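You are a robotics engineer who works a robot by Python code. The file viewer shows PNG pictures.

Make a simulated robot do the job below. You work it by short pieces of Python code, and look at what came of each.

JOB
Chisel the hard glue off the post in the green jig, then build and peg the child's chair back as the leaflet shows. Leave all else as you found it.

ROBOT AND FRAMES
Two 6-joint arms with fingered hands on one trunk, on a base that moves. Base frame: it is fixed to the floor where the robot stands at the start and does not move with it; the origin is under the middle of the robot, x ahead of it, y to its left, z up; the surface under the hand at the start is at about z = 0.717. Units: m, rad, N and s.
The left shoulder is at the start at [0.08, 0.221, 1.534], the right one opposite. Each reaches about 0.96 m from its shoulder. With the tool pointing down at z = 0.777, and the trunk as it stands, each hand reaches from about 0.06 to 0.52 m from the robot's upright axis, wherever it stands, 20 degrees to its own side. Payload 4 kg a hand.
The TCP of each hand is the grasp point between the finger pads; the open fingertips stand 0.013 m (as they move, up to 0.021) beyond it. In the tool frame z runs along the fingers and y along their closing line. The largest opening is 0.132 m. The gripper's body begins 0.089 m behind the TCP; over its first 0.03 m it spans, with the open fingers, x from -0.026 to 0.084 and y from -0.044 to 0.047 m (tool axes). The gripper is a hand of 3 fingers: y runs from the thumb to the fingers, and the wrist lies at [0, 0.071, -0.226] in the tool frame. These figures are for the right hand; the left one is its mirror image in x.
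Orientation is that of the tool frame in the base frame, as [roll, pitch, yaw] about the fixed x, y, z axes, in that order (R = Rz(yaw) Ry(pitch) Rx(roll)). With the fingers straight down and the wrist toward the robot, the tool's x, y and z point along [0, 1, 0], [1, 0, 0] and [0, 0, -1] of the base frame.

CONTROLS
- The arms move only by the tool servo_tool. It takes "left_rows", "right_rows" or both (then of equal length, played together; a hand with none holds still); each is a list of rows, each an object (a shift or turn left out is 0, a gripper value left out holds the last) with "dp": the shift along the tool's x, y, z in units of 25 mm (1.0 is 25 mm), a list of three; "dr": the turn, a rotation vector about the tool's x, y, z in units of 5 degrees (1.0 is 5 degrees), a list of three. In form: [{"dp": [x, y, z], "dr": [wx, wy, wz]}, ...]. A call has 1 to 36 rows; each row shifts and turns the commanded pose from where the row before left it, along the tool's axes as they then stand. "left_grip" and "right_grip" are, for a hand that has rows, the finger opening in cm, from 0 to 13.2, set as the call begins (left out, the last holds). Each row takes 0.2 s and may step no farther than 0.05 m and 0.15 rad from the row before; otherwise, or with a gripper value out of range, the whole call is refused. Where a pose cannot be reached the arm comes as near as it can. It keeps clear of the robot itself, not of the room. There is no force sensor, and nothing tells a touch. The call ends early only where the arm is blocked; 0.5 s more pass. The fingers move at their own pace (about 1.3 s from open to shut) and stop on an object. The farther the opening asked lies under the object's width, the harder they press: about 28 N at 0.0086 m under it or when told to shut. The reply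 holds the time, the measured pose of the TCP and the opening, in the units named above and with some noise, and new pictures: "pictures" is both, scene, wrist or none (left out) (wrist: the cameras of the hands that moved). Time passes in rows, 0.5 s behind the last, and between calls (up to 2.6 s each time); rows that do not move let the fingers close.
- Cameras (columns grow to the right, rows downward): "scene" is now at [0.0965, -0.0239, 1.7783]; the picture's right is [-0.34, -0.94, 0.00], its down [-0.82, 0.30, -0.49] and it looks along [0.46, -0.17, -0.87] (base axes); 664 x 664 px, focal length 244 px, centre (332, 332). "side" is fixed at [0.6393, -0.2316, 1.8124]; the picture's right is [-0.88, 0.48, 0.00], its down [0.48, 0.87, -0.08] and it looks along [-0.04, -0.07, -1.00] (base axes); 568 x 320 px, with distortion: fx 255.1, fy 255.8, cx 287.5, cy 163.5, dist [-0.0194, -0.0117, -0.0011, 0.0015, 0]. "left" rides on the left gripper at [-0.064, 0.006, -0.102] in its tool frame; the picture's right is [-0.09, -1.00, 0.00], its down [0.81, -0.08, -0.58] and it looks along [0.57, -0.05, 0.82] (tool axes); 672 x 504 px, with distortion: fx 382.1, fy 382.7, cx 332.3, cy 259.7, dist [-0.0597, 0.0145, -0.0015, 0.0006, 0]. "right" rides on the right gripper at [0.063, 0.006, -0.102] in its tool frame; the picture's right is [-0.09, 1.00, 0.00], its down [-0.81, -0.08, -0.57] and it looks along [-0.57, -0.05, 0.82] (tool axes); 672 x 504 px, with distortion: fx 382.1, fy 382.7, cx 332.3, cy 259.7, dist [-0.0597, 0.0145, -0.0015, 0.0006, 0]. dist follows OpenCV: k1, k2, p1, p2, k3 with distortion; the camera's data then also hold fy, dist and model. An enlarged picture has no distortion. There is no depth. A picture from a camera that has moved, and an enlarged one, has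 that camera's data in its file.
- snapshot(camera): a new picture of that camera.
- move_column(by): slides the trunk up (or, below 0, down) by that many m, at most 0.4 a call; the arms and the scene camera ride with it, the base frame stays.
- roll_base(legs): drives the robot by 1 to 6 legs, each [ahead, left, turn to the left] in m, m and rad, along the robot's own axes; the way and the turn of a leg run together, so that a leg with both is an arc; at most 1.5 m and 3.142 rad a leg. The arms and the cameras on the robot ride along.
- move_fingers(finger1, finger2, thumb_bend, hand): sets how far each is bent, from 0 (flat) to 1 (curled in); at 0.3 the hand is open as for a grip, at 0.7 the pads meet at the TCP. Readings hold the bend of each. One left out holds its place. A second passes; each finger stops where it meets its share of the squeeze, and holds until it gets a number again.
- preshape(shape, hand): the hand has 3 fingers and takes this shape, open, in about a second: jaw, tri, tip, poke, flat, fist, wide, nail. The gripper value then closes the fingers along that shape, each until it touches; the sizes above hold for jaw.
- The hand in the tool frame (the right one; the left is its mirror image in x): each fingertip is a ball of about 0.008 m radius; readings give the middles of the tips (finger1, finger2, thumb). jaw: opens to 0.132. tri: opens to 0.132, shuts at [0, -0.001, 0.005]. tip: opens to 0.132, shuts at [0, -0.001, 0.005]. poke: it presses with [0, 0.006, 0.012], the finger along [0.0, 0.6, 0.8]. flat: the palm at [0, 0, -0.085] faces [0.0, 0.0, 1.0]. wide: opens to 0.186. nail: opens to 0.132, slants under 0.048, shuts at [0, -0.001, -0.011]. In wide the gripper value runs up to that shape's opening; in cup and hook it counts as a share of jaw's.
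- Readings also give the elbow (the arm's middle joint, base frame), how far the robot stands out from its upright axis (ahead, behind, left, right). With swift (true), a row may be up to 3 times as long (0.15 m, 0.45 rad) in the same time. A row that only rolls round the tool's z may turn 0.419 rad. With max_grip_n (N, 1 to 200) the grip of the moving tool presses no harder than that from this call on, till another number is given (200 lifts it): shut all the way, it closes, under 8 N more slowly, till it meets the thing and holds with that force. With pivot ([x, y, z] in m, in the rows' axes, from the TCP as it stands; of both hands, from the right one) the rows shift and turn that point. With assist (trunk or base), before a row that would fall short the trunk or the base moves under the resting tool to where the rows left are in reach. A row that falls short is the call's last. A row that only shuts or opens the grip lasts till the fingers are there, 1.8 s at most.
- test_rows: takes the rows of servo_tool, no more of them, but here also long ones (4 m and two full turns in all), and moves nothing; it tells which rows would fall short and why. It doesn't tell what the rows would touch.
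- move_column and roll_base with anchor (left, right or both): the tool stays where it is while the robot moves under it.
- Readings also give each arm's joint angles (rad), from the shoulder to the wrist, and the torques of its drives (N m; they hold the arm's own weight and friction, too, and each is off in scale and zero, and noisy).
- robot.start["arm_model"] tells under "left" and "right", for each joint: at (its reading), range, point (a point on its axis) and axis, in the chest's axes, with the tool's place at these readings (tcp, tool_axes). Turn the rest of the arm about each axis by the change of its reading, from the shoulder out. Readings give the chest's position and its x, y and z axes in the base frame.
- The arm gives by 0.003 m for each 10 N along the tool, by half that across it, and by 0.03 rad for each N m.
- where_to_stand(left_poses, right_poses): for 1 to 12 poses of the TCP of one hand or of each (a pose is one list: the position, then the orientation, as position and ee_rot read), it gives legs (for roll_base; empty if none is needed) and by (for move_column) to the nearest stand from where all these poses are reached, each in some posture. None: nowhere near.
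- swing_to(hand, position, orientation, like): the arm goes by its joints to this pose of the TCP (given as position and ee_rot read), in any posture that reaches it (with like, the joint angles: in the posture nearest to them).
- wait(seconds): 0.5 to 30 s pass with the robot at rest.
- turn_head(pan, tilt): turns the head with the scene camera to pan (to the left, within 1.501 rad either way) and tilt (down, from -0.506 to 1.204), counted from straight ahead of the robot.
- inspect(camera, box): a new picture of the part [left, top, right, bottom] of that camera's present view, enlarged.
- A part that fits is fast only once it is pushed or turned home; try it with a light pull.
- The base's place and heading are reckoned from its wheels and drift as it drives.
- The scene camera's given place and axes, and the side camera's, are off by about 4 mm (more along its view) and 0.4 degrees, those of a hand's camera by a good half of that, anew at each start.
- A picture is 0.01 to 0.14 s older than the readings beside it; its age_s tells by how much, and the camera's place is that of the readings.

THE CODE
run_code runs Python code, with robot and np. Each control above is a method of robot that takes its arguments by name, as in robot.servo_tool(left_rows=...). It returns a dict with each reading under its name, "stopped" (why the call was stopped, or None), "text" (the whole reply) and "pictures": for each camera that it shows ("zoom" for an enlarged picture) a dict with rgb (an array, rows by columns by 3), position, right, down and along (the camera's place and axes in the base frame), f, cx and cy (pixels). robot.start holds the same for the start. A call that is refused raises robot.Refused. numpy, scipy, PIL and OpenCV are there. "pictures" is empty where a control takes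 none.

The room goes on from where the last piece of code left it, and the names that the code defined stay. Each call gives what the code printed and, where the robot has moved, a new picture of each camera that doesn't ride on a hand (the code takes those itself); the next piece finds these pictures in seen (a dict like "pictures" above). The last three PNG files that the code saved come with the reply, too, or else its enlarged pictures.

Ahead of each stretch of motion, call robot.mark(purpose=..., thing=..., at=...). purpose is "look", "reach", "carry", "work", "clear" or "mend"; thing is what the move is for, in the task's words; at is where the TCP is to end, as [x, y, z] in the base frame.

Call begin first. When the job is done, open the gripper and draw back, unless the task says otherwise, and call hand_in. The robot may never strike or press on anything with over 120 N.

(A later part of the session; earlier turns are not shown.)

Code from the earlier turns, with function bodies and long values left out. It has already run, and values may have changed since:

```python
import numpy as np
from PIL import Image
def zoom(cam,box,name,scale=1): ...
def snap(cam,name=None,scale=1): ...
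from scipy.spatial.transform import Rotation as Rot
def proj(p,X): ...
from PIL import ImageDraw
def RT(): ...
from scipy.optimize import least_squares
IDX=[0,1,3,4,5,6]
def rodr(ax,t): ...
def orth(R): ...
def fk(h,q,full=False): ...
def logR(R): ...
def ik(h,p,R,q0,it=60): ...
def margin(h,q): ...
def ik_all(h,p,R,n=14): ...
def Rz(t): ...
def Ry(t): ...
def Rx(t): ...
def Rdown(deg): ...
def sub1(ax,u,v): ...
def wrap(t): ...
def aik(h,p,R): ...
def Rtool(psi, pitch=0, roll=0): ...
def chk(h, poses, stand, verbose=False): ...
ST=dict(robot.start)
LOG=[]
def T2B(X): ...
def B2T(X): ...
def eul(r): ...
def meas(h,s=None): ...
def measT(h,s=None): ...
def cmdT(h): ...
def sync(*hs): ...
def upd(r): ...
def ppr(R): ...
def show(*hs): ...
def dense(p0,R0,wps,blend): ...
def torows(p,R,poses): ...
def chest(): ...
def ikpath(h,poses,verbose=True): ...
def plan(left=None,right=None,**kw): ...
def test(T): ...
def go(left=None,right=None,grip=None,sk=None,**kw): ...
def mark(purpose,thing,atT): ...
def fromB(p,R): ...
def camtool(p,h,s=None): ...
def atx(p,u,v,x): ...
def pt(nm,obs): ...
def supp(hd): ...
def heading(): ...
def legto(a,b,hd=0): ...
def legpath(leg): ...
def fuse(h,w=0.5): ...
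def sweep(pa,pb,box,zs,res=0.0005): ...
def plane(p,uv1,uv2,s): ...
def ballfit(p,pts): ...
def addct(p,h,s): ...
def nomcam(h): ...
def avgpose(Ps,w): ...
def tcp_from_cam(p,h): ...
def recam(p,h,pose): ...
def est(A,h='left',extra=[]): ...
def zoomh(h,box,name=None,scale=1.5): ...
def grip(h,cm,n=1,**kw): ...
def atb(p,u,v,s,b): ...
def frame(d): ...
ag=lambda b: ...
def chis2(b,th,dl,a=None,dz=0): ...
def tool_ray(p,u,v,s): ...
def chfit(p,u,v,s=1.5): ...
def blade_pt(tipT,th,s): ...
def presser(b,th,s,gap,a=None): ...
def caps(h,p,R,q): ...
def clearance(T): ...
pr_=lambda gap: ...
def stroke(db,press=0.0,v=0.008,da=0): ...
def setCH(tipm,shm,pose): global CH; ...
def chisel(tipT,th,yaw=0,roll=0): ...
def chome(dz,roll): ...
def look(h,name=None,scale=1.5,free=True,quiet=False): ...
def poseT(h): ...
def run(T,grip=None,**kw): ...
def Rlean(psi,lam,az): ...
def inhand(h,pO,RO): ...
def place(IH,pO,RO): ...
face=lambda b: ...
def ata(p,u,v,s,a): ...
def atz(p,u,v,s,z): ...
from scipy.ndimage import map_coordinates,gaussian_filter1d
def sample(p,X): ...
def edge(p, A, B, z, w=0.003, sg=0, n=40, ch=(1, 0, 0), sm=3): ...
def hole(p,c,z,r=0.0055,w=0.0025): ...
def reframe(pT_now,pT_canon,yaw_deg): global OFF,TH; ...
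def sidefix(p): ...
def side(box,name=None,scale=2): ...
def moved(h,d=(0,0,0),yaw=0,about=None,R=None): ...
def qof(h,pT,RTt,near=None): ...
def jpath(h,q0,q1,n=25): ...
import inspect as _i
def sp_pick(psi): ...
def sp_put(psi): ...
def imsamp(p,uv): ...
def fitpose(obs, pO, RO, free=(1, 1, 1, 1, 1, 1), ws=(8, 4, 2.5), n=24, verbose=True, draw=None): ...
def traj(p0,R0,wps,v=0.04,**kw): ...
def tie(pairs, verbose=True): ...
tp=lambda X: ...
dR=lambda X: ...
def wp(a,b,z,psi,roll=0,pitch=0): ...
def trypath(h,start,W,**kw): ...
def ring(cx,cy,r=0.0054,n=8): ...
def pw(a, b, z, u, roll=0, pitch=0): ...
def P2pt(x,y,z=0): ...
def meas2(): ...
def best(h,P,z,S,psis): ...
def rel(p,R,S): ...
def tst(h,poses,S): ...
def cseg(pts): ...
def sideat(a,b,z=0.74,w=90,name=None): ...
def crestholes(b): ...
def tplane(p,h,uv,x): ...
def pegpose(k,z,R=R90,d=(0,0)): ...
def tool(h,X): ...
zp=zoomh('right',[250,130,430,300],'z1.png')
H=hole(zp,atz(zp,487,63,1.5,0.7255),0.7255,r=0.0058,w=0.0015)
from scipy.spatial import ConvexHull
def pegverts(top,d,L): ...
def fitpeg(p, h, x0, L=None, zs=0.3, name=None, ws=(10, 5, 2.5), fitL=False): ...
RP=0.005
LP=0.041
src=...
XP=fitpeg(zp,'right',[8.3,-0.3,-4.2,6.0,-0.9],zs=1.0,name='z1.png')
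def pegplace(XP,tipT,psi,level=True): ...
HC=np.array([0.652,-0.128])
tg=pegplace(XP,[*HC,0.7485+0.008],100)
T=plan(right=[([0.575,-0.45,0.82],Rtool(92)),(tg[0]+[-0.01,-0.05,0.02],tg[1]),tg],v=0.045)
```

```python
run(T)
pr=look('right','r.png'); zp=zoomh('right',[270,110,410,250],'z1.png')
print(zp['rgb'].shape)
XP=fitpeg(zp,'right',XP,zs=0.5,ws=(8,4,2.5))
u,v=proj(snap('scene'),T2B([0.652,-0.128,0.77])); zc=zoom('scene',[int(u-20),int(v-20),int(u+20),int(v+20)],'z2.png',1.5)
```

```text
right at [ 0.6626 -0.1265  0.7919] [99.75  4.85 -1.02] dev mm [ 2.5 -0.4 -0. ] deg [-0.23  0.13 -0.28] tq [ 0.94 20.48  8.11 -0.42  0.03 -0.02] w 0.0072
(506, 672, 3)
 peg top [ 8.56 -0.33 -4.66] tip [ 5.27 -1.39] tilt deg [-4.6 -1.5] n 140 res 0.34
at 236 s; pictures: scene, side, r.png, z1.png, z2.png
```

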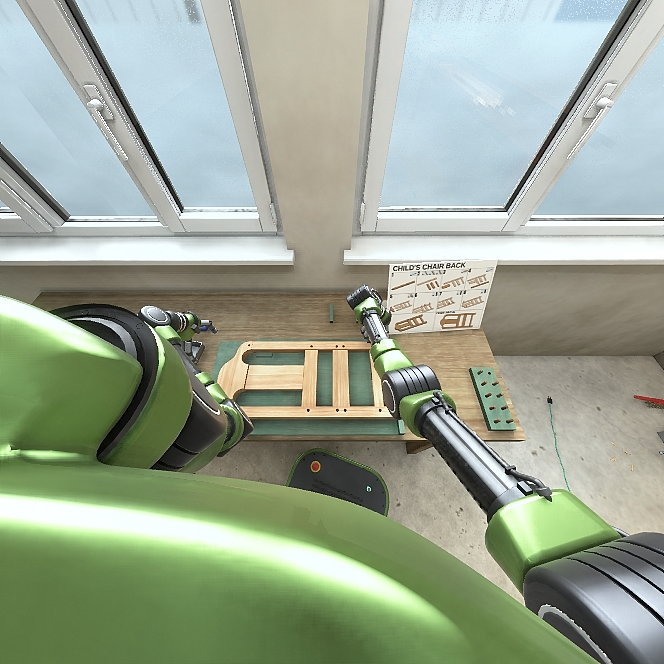

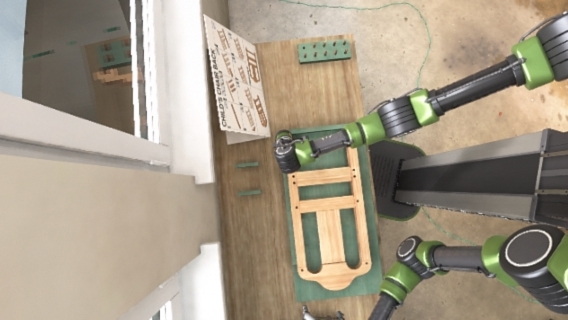

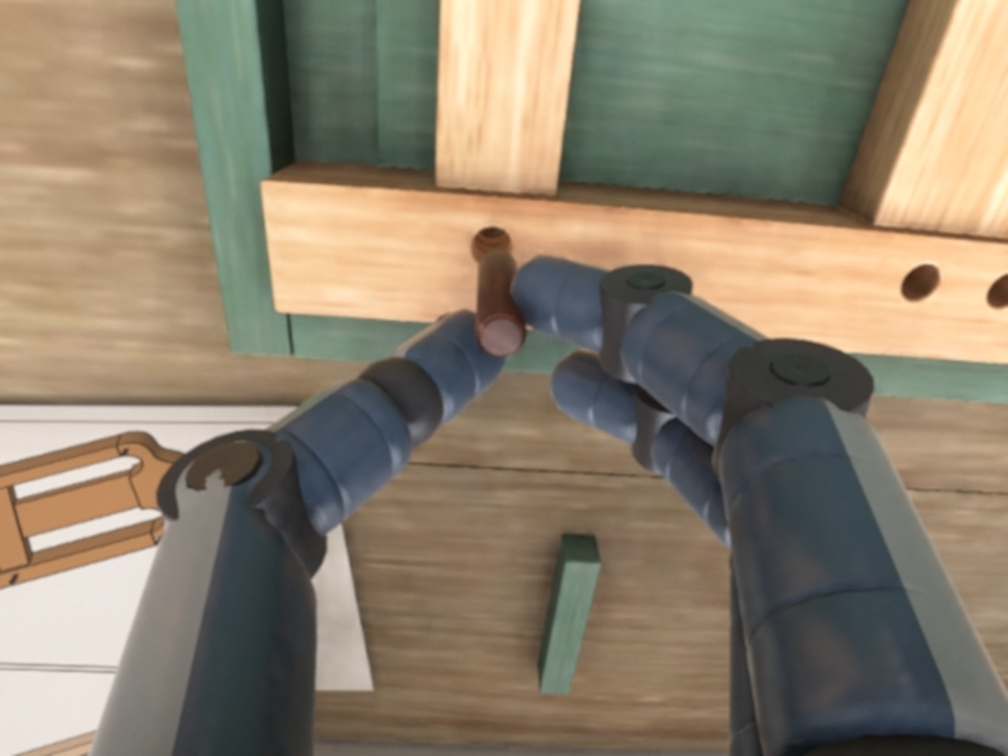

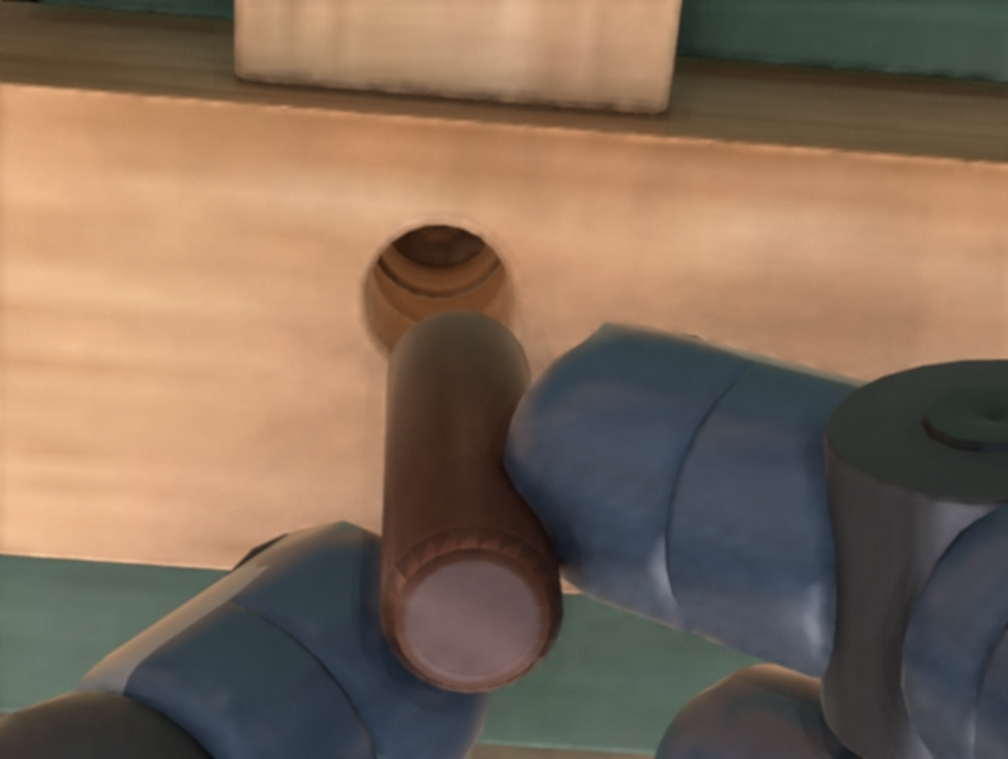

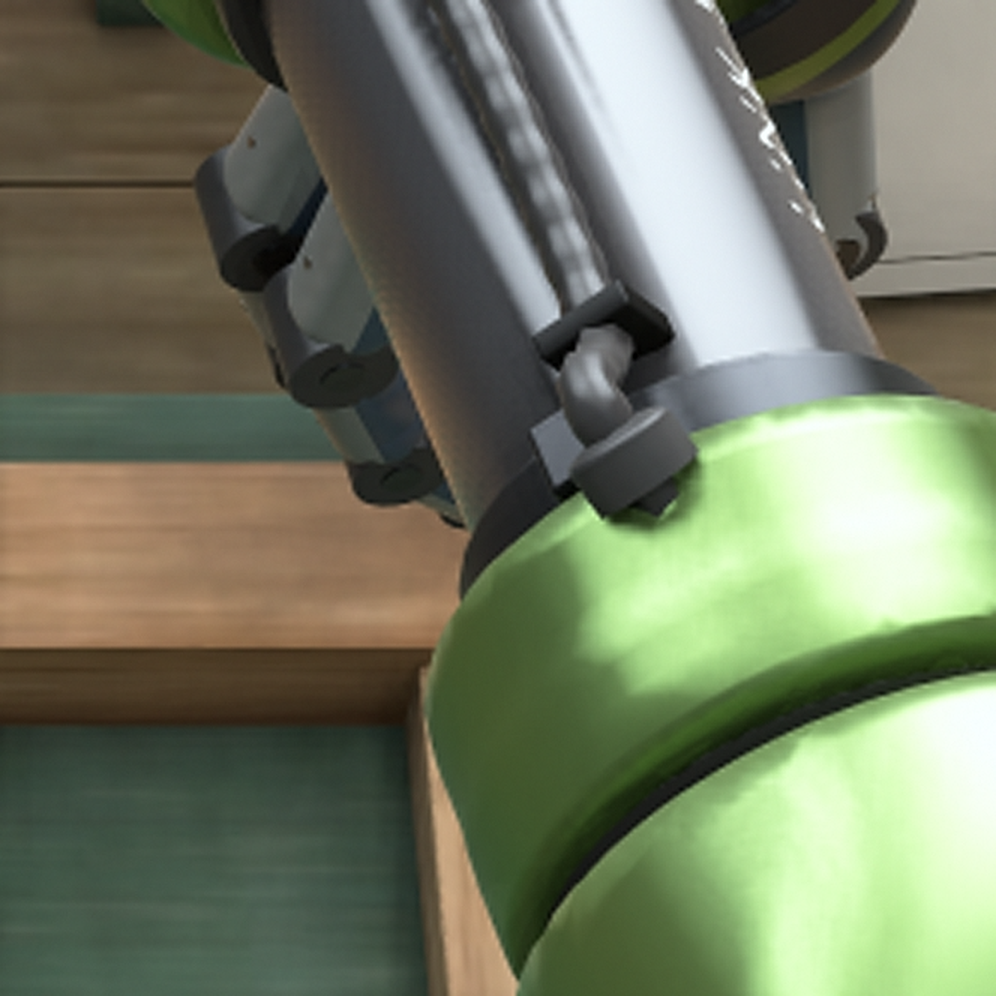

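```python
def tipT(XP,h='right'):
    pT,RTt=poseT(h); top=XP[:3]*1e-3; dx=(XP[3:5]-XP[:2])*1e-3; d=np.array([*dx,np.sqrt(LP*LP-dx@dx)]); return pT+RTt@(top+d),RTt@d/LP
def hole2(p,c,z,r=0.0054,w=0.002,h='right'):
    # uses the arc that the peg does not hide
    c=np.array(c[:2],float); cam=B2T(p['position']); a0=np.arctan2(*(cam[:2]-c)[::-1])
    for it in range(4):
        th=a0+np.radians(np.linspace(-105,105,50)); s=np.arange(r-w,r+w,0.00005); D=np.stack([np.cos(th),np.sin(th)],1)
        P=c+D[:,None]*s[None,:,None]; I=sample(p,np.concatenate([P,np.full(P.shape[:2]+(1,),z)],-1))[...,1]
        rr=s[gaussian_filter1d(I,3,axis=1,order=1).argmax(1)]
        x=least_squares(lambda x:np.r_[(rr-D@x[:2]*1e-3-x[2]*1e-3)*1e3,(x[2]-r*1e3)*2],[0,0,r*1e3],loss='cauchy',f_scale=0.1).x
        c=c+x[:2]*1e-3; w=max(w*0.7,0.001)
    return np.round(c,5),round(x[2],2)
for z in (0.747,0.7485,0.750):
    e1=edge(pr,(0.6384,-0.10),(0.6384,-0.04),z,w=0.004); e2=edge(pr,(0.6745,-0.18),(0.6745,-0.15),z,w=0.004); e3=edge(zp,(0.6384,-0.155),(0.6384,-0.10),z,w=0.004); e4=edge(zp,(0.6745,-0.156),(0.6745,-0.145),z,w=0.004)
    print(z,e1[0][0],e2[0][0],e3[0][0],e4[0][0],hole2(zp,atz(zp,438,297,1.5,z),z),hole(pr,atz(pr,920,282,1.5,z),z))
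print(tipT(XP))
```

```text
0.747 0.6385 0.6744 0.6385 0.6746 (array([ 0.6518, -0.1302]), np.float64(5.63)) (array([ 0.6519, -0.0076]), 0.00541, 48)
0.7485 0.6382 0.6737 0.6382 0.6739 (array([ 0.6513, -0.1302]), np.float64(5.57)) (array([ 0.6515, -0.0088]), 0.00536, 48)
0.75 0.6379 0.6731 0.6379 0.6733 (array([ 0.6509, -0.1302]), np.float64(5.51)) (array([ 0.651 , -0.0101]), 0.00531, 48)
(array([ 0.6542, -0.1286,  0.7563]), array([-0.0023, -0.0082, -1.    ]))
at 236 s; pictures: none, as the robot has not moved
```

```python
mark('work','peg',[0.657,-0.128,0.762])
go(right=[moved('right',(-0.0027,-0.0016,-0.0063))],v=0.005)
pr=look('right'); zp=zoomh('right',[290,130,380,240],'z1.png')
XP=fitpeg(zp,'right',XP,zs=0.5,ws=(8,4,2.5)); print(tipT(XP),hole2(zp,(0.6515,-0.1302),0.748))
```

```text
right at [ 0.6591 -0.1276  0.7847] [99.73  4.85 -0.98] dev mm [-0.4  0.5 -0.9] deg [-0.07  0.02 -0.06] tq [ 0.83 20.41  8.   -0.46 -0.03  0.  ] w 0.0072
 peg top [ 8.46 -0.29 -4.57] tip [ 5.44 -1.36] tilt deg [-4.2 -1.5] n 140 res 0.29
(array([ 0.651 , -0.1299,  0.7493]), array([-0.0089, -0.0103, -0.9999])) (array([ 0.6524, -0.1308]), np.float64(5.65))
at 237 s; pictures: scene, side, z1.png
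```

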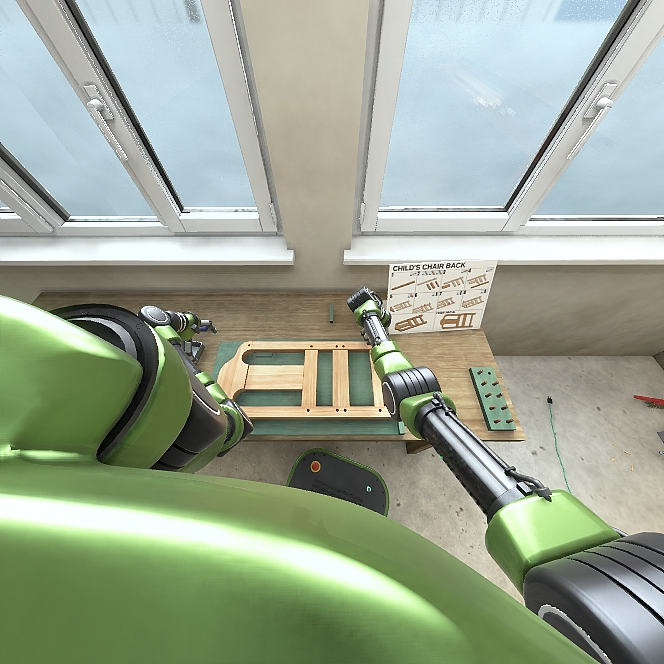

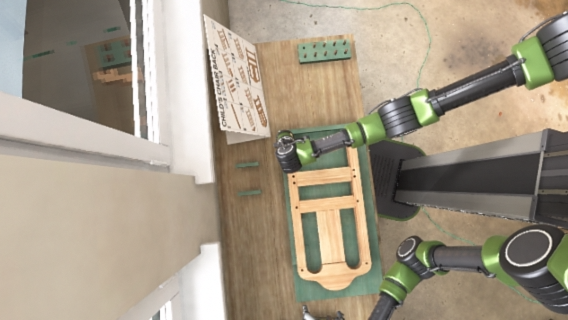

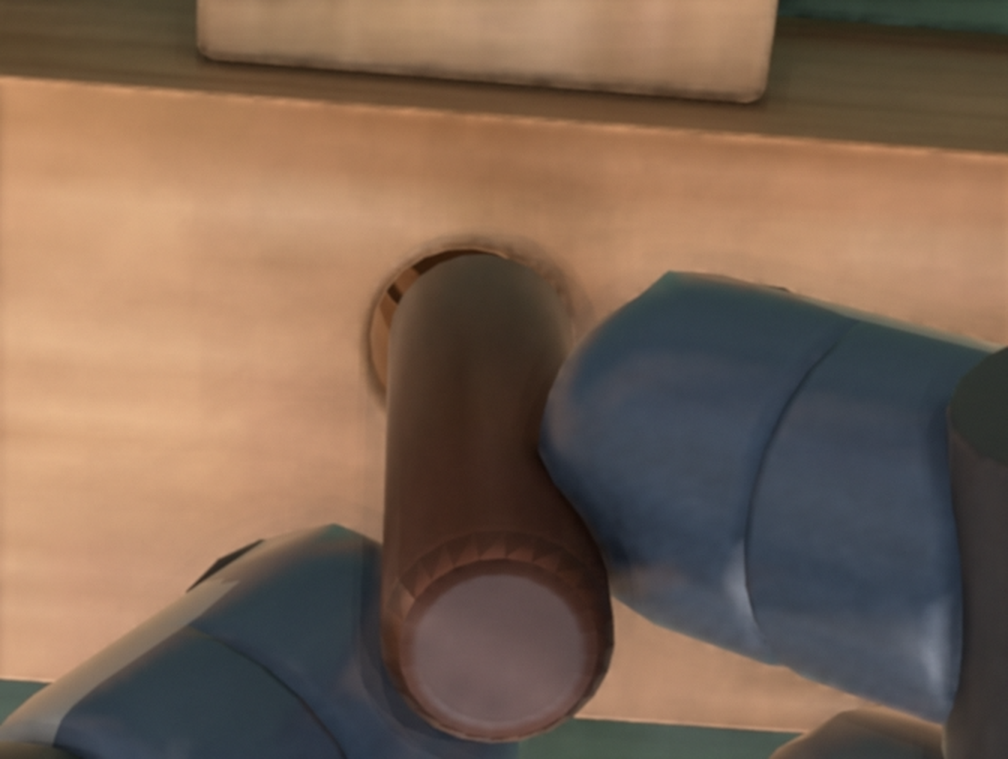

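```python
go(right=[moved('right',(0.0009,-0.0006,-0.0005)),moved('right',(0.0009,-0.0006,-0.0195))],v=0.004,blend=0.0005)
pr=look('right','r.png',free=False); zp=zoomh('right',[290,130,380,260],'z1.png')
print(ST['right_fingertips'])
X2=fitpeg(zp,'right',XP,zs=3,L=0.022,ws=(8,4,2.5))
```

```text
right at [ 0.6605 -0.1274  0.7656] [99.75  4.81 -1.04] dev mm [ 0.4  0.9 -0. ] deg [ 0.03 -0.02 -0.01] tq [ 0.01 21.28  7.07 -0.47  0.01  0.05] w 0.0071
[[0.012, 0.0089, 0.006], [-0.0113, 0.0168, 0.0049], [0.0005, -0.008, 0.0034]]
 peg top [ 8.92 -0.26 -4.34] tip [ 5.24 -1.31] tilt deg [-9.6 -2.7] n 143 res 0.49
at 239 s; pictures: scene, side, r.png, z1.png
```

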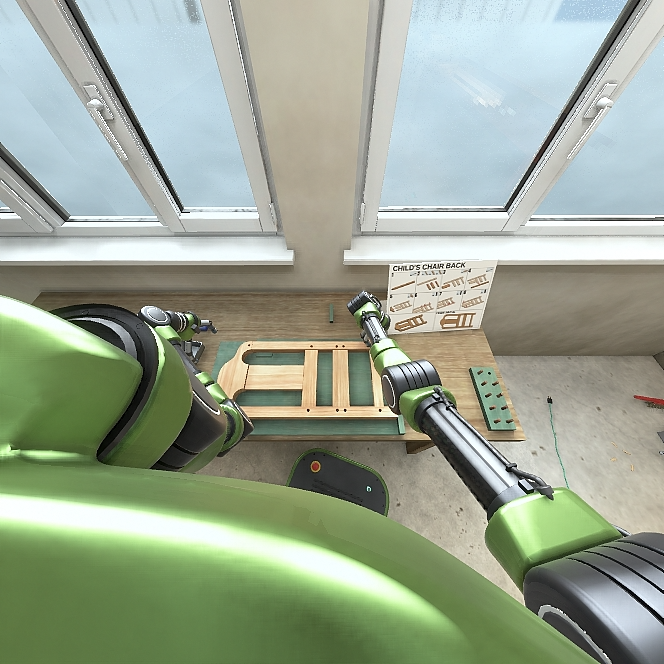

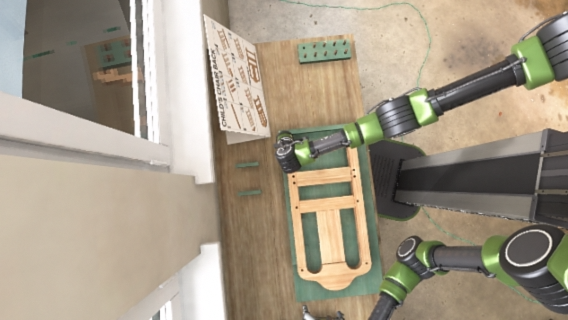

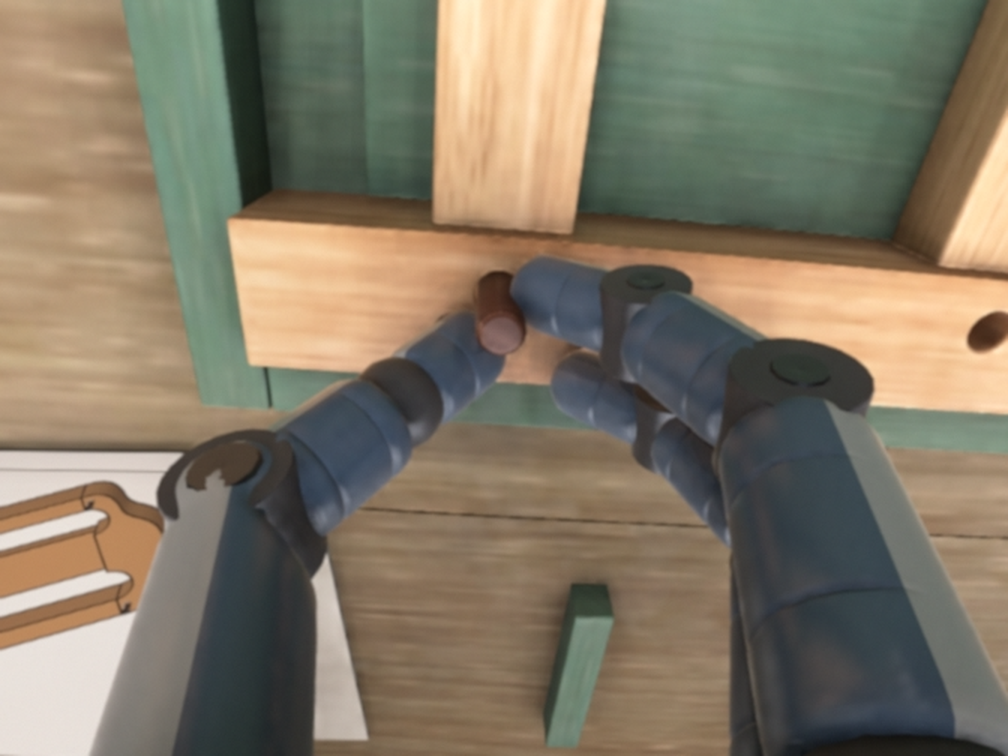

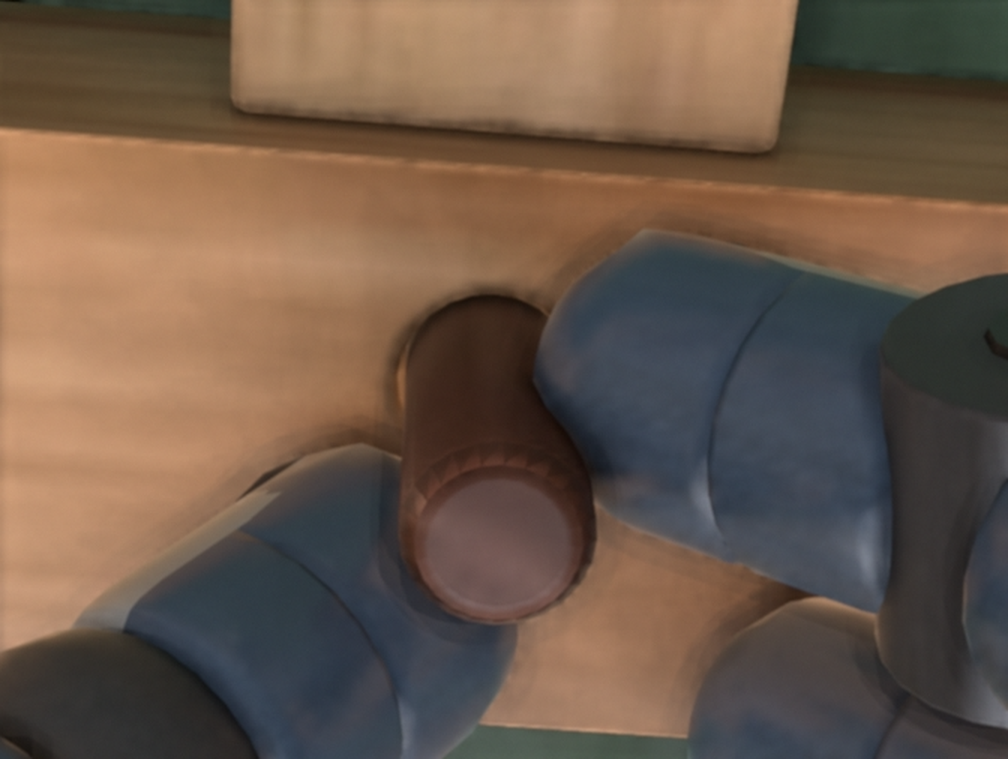

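```python
grip('right',1.8,n=1)
pr=look('right','r.png'); zp=zoomh('right',[290,130,380,260],'z1.png')
print(ST['right_fingertips'])
```

```text
right at [ 0.6604 -0.1275  0.7656] [99.75  4.8  -1.03] dev mm [0.2 0.9 0.1] deg [ 0.03 -0.03 -0.01] tq [ 1.1  20.79  7.6  -0.41 -0.1  -0.02] w 0.01
[[0.0128, 0.013, 0.0065], [-0.0121, 0.0193, 0.0046], [-0.0002, -0.0117, 0.0036]]
at 239 s; pictures: scene, side, r.png, z1.png
```

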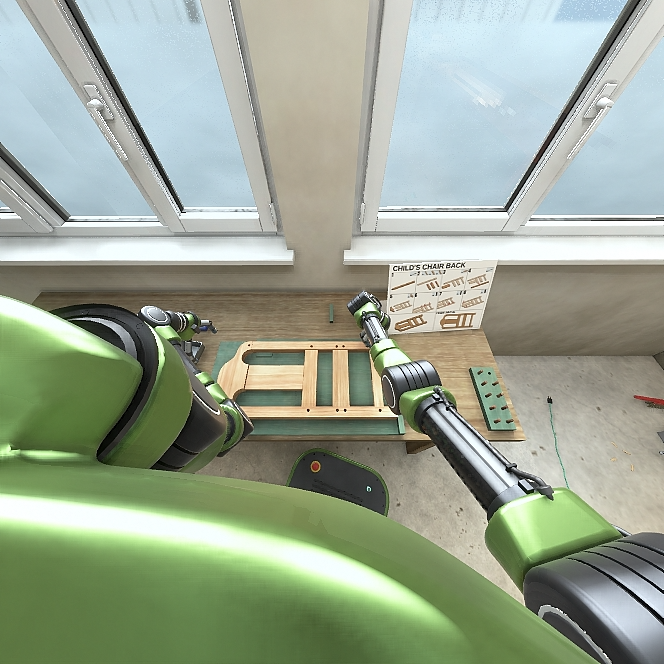

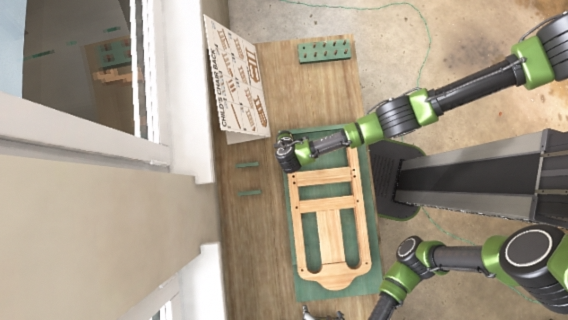

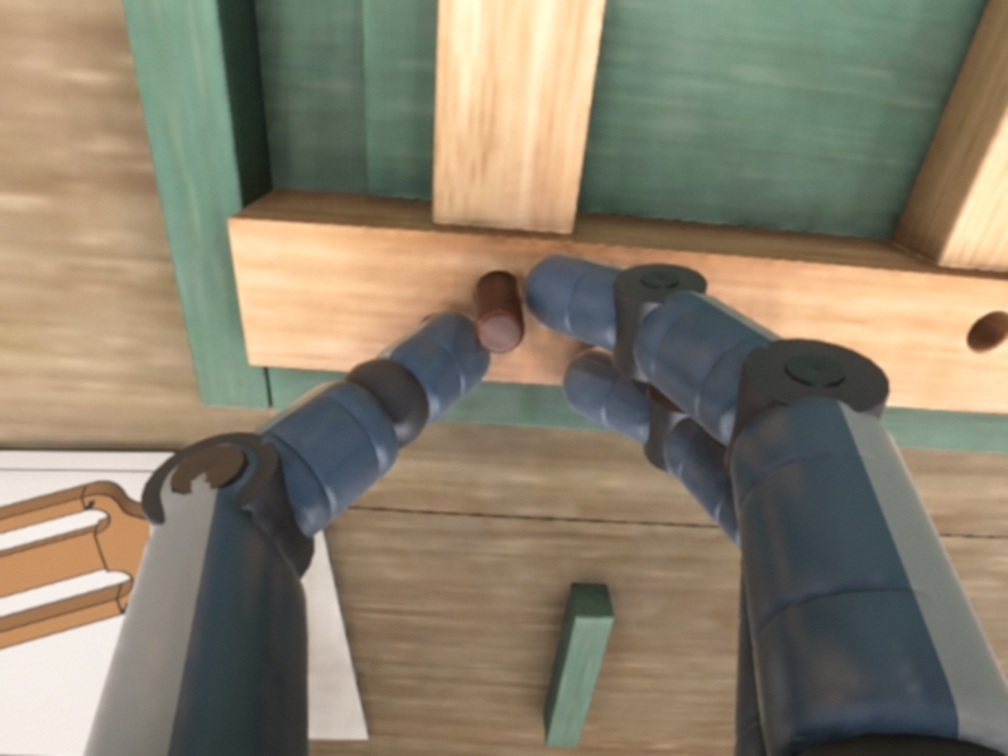

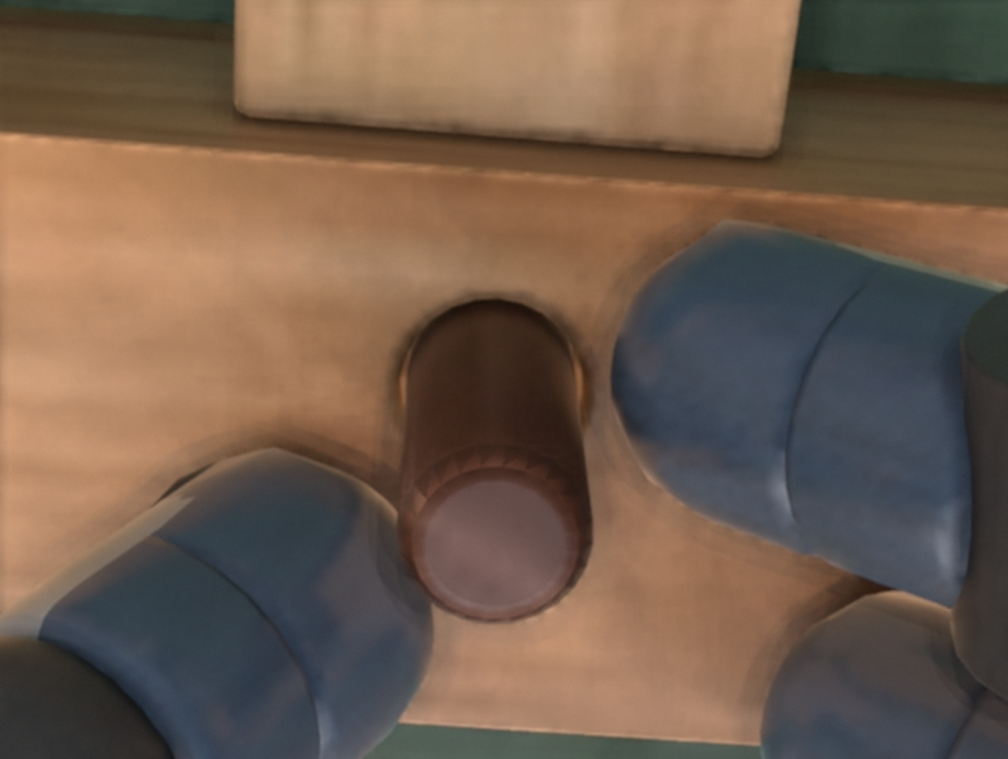

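```python
pr=snap('right','r.png',1.5); zp=zoomh('right',[290,130,380,260],'z1.png')
def topfit(p,c,z0):
    # height of a peg that stands upright at c: best match of its top outline
    best_=[]
    for z in np.arange(z0-0.016,z0+0.006,0.0005):
        th=np.linspace(0,2*np.pi,60,endpoint=False); D=np.stack([np.cos(th),np.sin(th),0*th],1); C=np.array([c[0],c[1],z])
        best_.append((float((sample(p,C+0.0033*D)[:,0]-sample(p,C+0.0048*D)[:,0]).mean()),z))
    return max(best_)
Hc=hole(zp,atz(zp,492,385,1.5,0.748),0.748,r=0.0055,w=0.001); print(Hc)
print(topfit(zp,Hc[0],0.769))
```

```text
(array([ 0.6526, -0.1298]), 0.00551, 48)
(28.45706443250796, np.float64(0.7689999999999982))
at 239 s; pictures: r.png, z1.png
```

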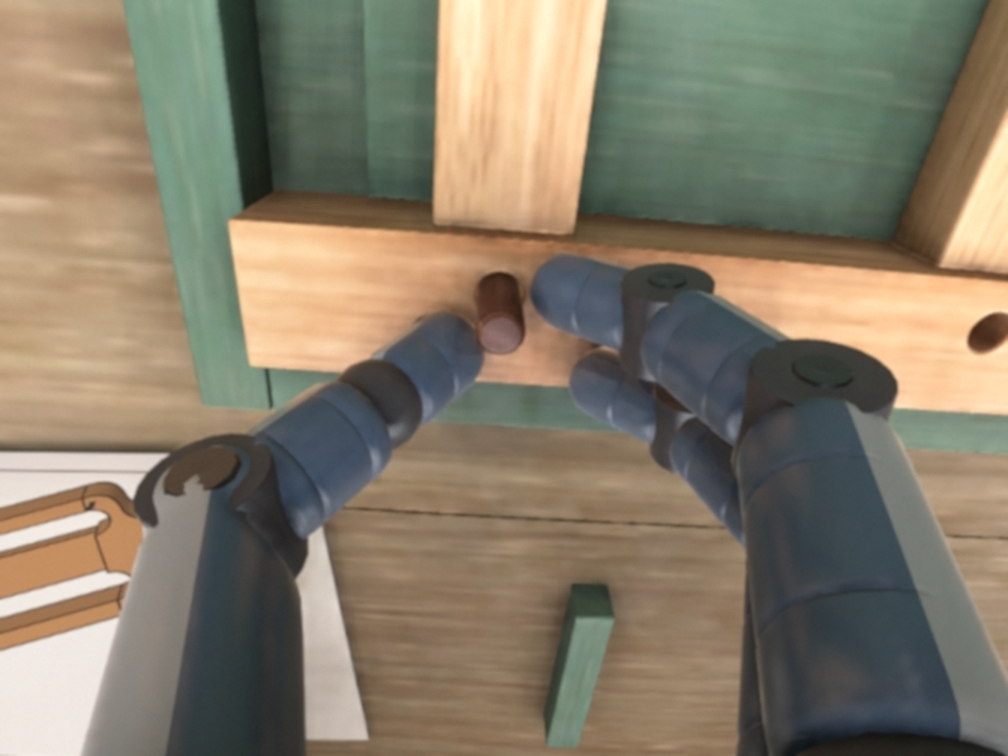

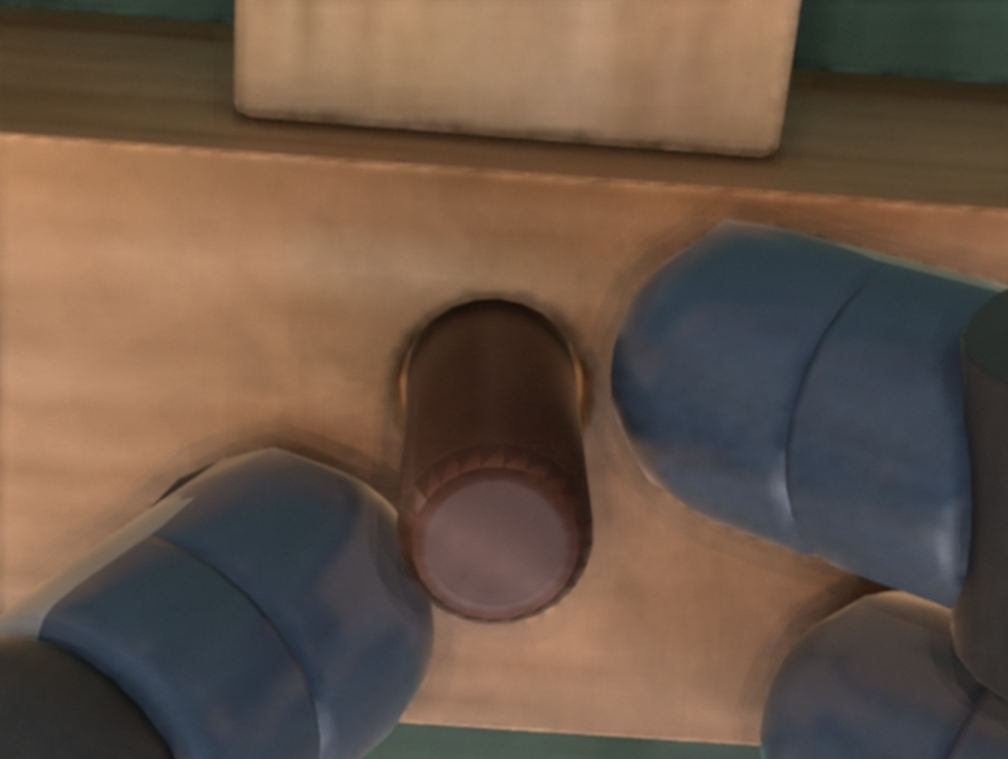

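```python
pT,RTt=poseT('right'); cP,cR=cmdT('right'); dev=pT-cP
THB=np.array([0,-0.0135,0.004])
def overpeg(c,ztop,R,dev=np.zeros(3)): return np.array([c[0],c[1],ztop+0.009])-R@THB-dev,R
w=[(cP+[0,0,0.017],cR),overpeg(Hc[0],0.774,cR,dev)]
T1=plan(right=w,v=0.012,blend=0.006)['right']
e=overpeg(Hc[0],0.7575,cR,dev); T2=traj(*T1[-1],[(T2B(e[0]),RT()@e[1])],v=0.005)
run({'right':T1+T2})
pr=look('right','r.png',free=False); zp=zoomh('right',[250,130,360,270],'z1.png'); print(ST['right_fingertips'],ST['right_bend'])
pT,RTt=poseT('right'); print('thumb',pT+RTt@np.array(ST['right_fingertips'][2]))
```

```text
right at [ 0.6522 -0.1166  0.7772] [99.55  4.69 -0.42] dev mm [ 1.5 -0.2  6.5] deg [-0.57 -0.22 -0.15] tq [-1.03 13.82  3.39  1.15  1.48  0.57] w 0.0195
[[0.012, 0.0172, 0.0053], [-0.0122, 0.0173, 0.005], [0.0, -0.0161, 0.0025]] [0.64, 0.64, 0.64]
thumb [ 0.6546 -0.1325  0.7746]
at 242 s; pictures: scene, side, r.png, z1.png
```

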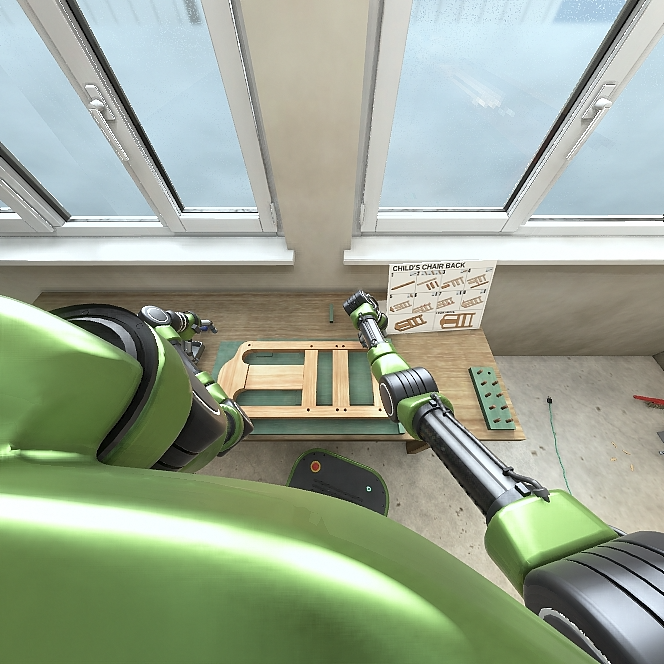

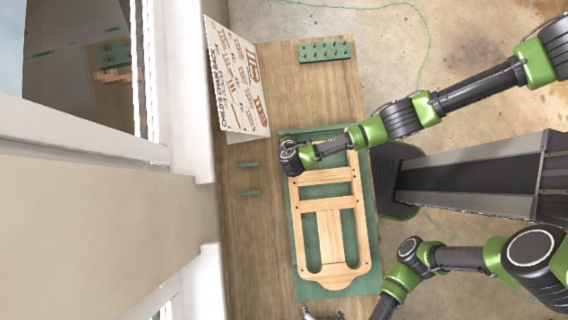

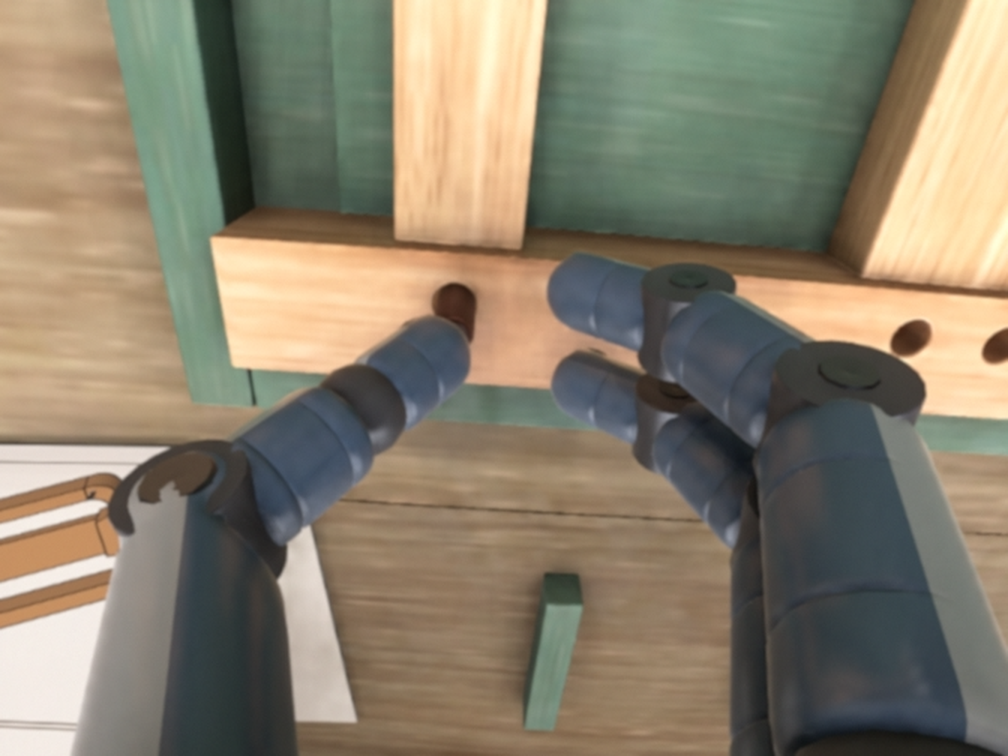

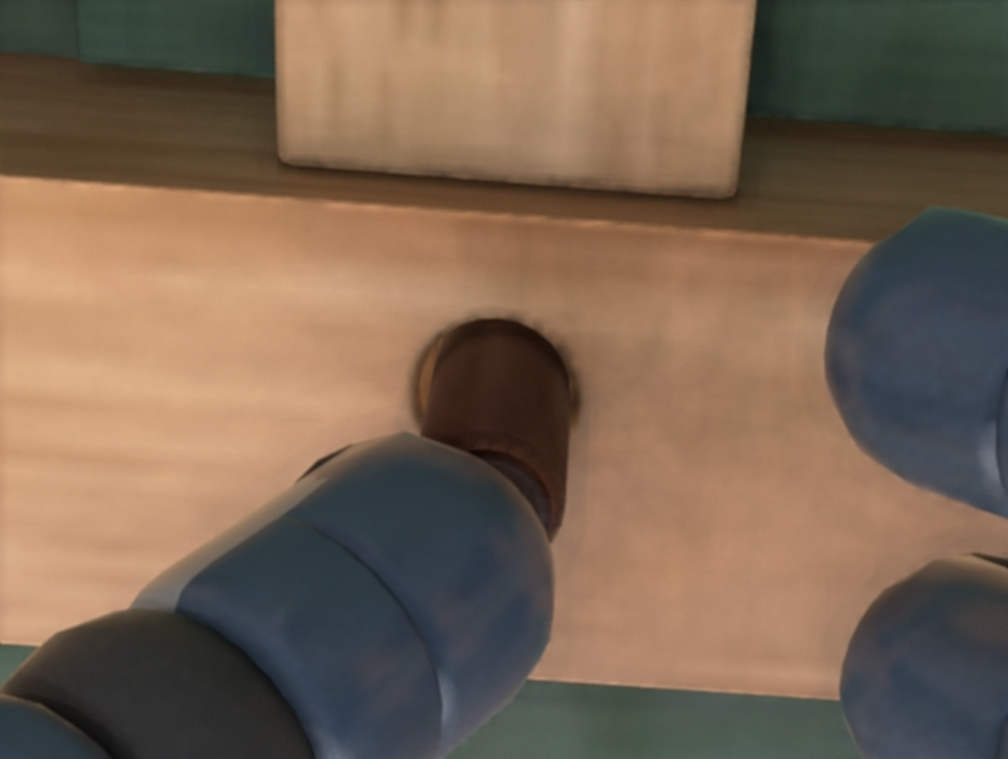

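```python
Hn=hole2(zp,Hc[0],0.748); print(Hn)
cam=B2T(zp['position']); dirn=(cam[:2]-Hn[0]); dirn/=np.linalg.norm(dirn)
zz=np.arange(0.748,0.775,0.0005); I=sample(zp,np.c_[np.tile(Hn[0]+dirn*0.0050,(len(zz),1)),zz]); print(np.c_[zz*1e3,I].round(0)[20:].tolist())
for l in LOG[-4:]: print(np.round(np.array(l['right_joint torques'])[IDX],2))
```

```text
(array([ 0.6526, -0.1293]), np.float64(5.98))
[[758.0, 57.0, 35.0, 27.0], [758.0, 55.0, 34.0, 25.0], [759.0, 56.0, 34.0, 26.0], [759.0, 55.0, 34.0, 25.0], [760.0, 55.0, 34.0, 25.0], [760.0, 55.0, 34.0, 24.0], [761.0, 55.0, 34.0, 24.0], [761.0, 55.0, 33.0, 23.0], [762.0, 55.0, 32.0, 23.0], [762.0, 55.0, 33.0, 24.0], [763.0, 56.0, 33.0, 24.0], [763.0, 55.0, 33.0, 24.0], [764.0, 54.0, 32.0, 24.0], [764.0, 56.0, 34.0, 26.0], [765.0, 54.0, 34.0, 24.0], [765.0, 50.0, 31.0, 22.0], [766.0, 47.0, 28.0, 21.0], [766.0, 50.0, 29.0, 22.0], [767.0, 55.0, 32.0, 25.0], [767.0, 59.0, 35.0, 27.0], [768.0, 46.0, 26.0, 19.0], [768.0, 24.0, 11.0, 6.0], [769.0, 27.0, 14.0, 11.0], [769.0, 37.0, 24.0, 20.0], [770.0, 66.0, 53.0, 46.0], [770.0, 67.0, 55.0, 47.0], [771.0, 65.0, 54.0, 48.0], [771.0, 60.0, 53.0, 49.0], [772.0, 58.0, 54.0, 51.0], [772.0, 54.0, 53.0, 53.0], [773.0, 50.0, 53.0, 54.0], [773.0, 47.0, 52.0, 54.0], [774.0, 45.0, 52.0, 56.0], [774.0, 43.0, 52.0, 57.0], [775.0, 44.0, 53.0, 59.0]]
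[ 0.83 20.41  8.   -0.46 -0.03  0.  ]
[ 0.01 21.28  7.07 -0.47  0.01  0.05]
[ 1.1  20.79  7.6  -0.41 -0.1  -0.02]
[-1.03 13.82  3.39  1.15  1.48  0.57]
at 242 s; pictures: none, as the robot has not moved
```

```python
THB=np.array([0,-0.0178,0.004])
T1=plan(right=[(cmdT('right')[0]+[0,0,0.011],cR),overpeg(Hc[0]+[-0.0005,0],0.7705,cR,dev)],v=0.008,blend=0.002)['right']
e=overpeg(Hc[0]+[-0.0015,0],0.7465,cR,dev); T2=traj(*T1[-1],[(T2B(e[0]),RT()@e[1])],v=0.005)
run({'right':T1+T2})
pr=look('right','r.png',free=False); zp=zoomh('right',[250,130,360,270],'z1.png'); print(ST['right_fingertips'],ST['right_bend'])
pT,RTt=poseT('right'); print('thumb',pT+RTt@np.array(ST['right_fingertips'][2]))
```

```text
right at [ 0.6501 -0.1134  0.7749] [99.34  4.23  0.11] dev mm [ 1.7 -1.2 15.1] deg [-1.02 -0.77 -0.32] tq [-1.41  5.12 -0.97  2.58  2.36  0.71] w 0.0181
[[0.012, 0.0172, 0.0053], [-0.0122, 0.0173, 0.005], [-0.0002, -0.015, 0.0031]] [0.64, 0.64, 0.65]
thumb [ 0.6525 -0.1282  0.7718]
at 245 s; pictures: scene, side, r.png, z1.png
```

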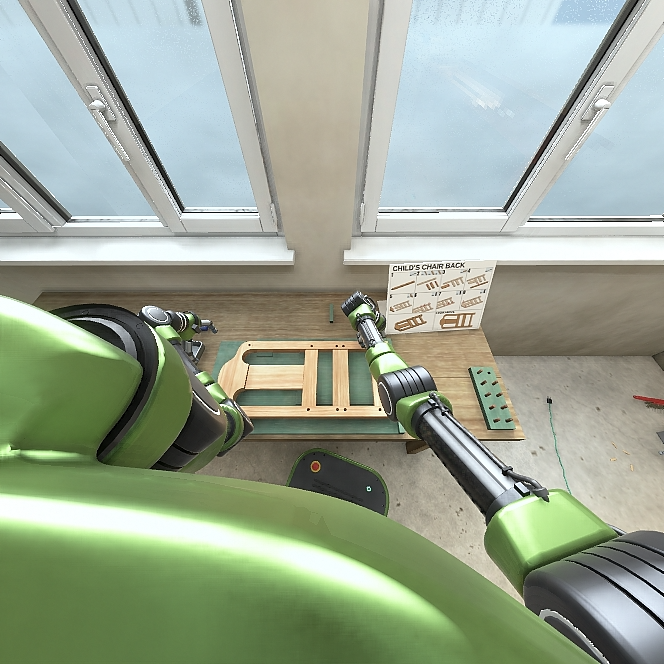

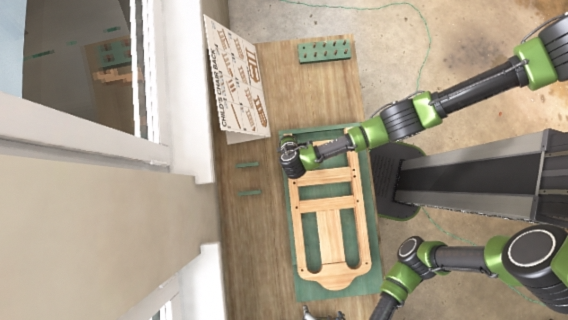

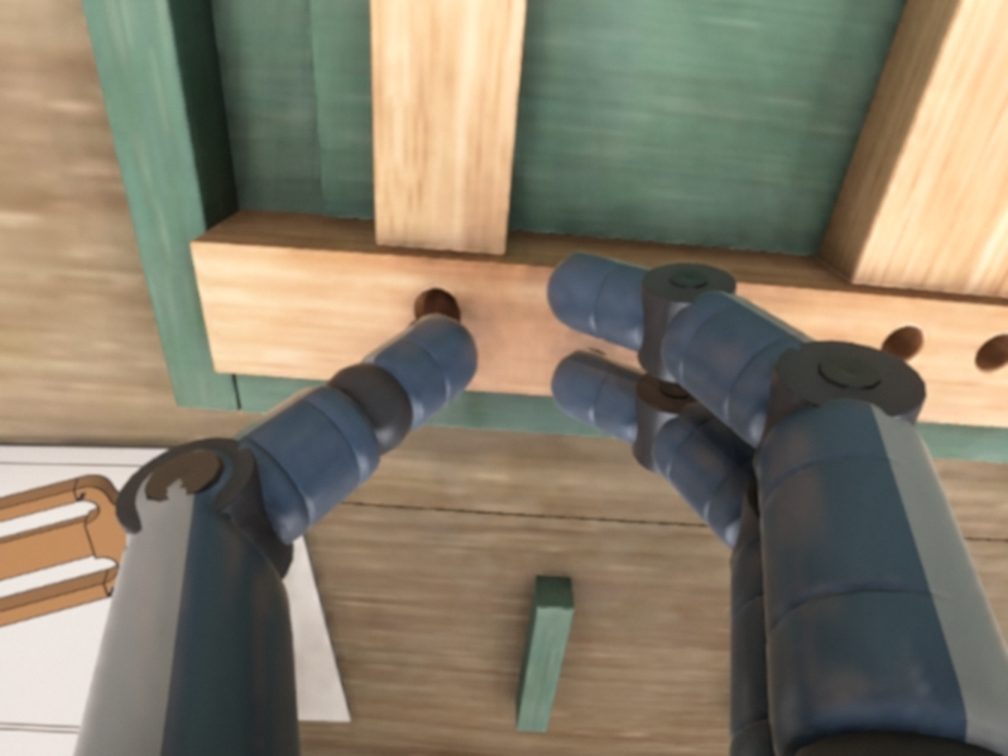

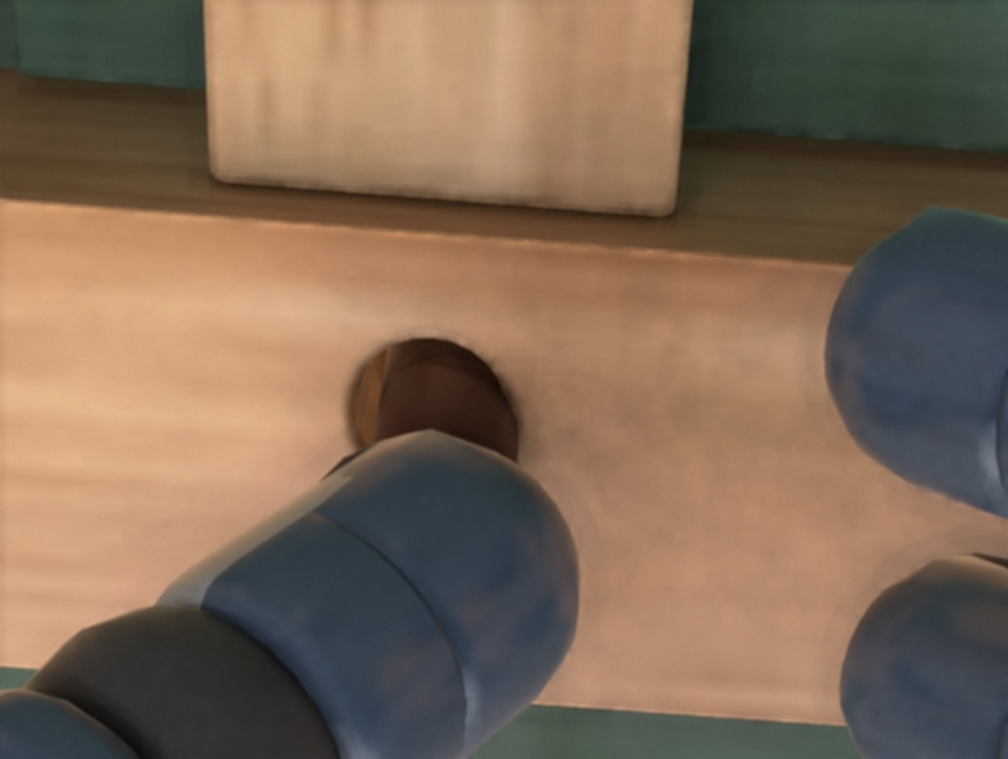

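```python
cP,cR=cmdT('right')
go(right=[(cP+[0,0,0.028],cR),(cP+[0.006,-0.016,0.034],cR)],v=0.012,blend=0.005)
pr=look('right','r.png'); zp=zoomh('right',[290,130,380,260],'z1.png')
Hn=hole2(zp,Hc[0],0.748); print(Hn,topfit(zp,Hn[0],0.768))
```

```text
right at [ 0.6537 -0.1284  0.7946] [99.65  4.83 -1.12] dev mm [-0.8 -0.2  0.8] deg [ 0.1   0.04 -0.11] tq [ 0.36 20.65  8.18 -0.5  -0.06  0.01] w 0.0189
(array([ 0.6517, -0.1301]), np.float64(5.22)) (5.758052224744502, np.float64(0.761499999999999))
at 247 s; pictures: scene, side, r.png, z1.png
```

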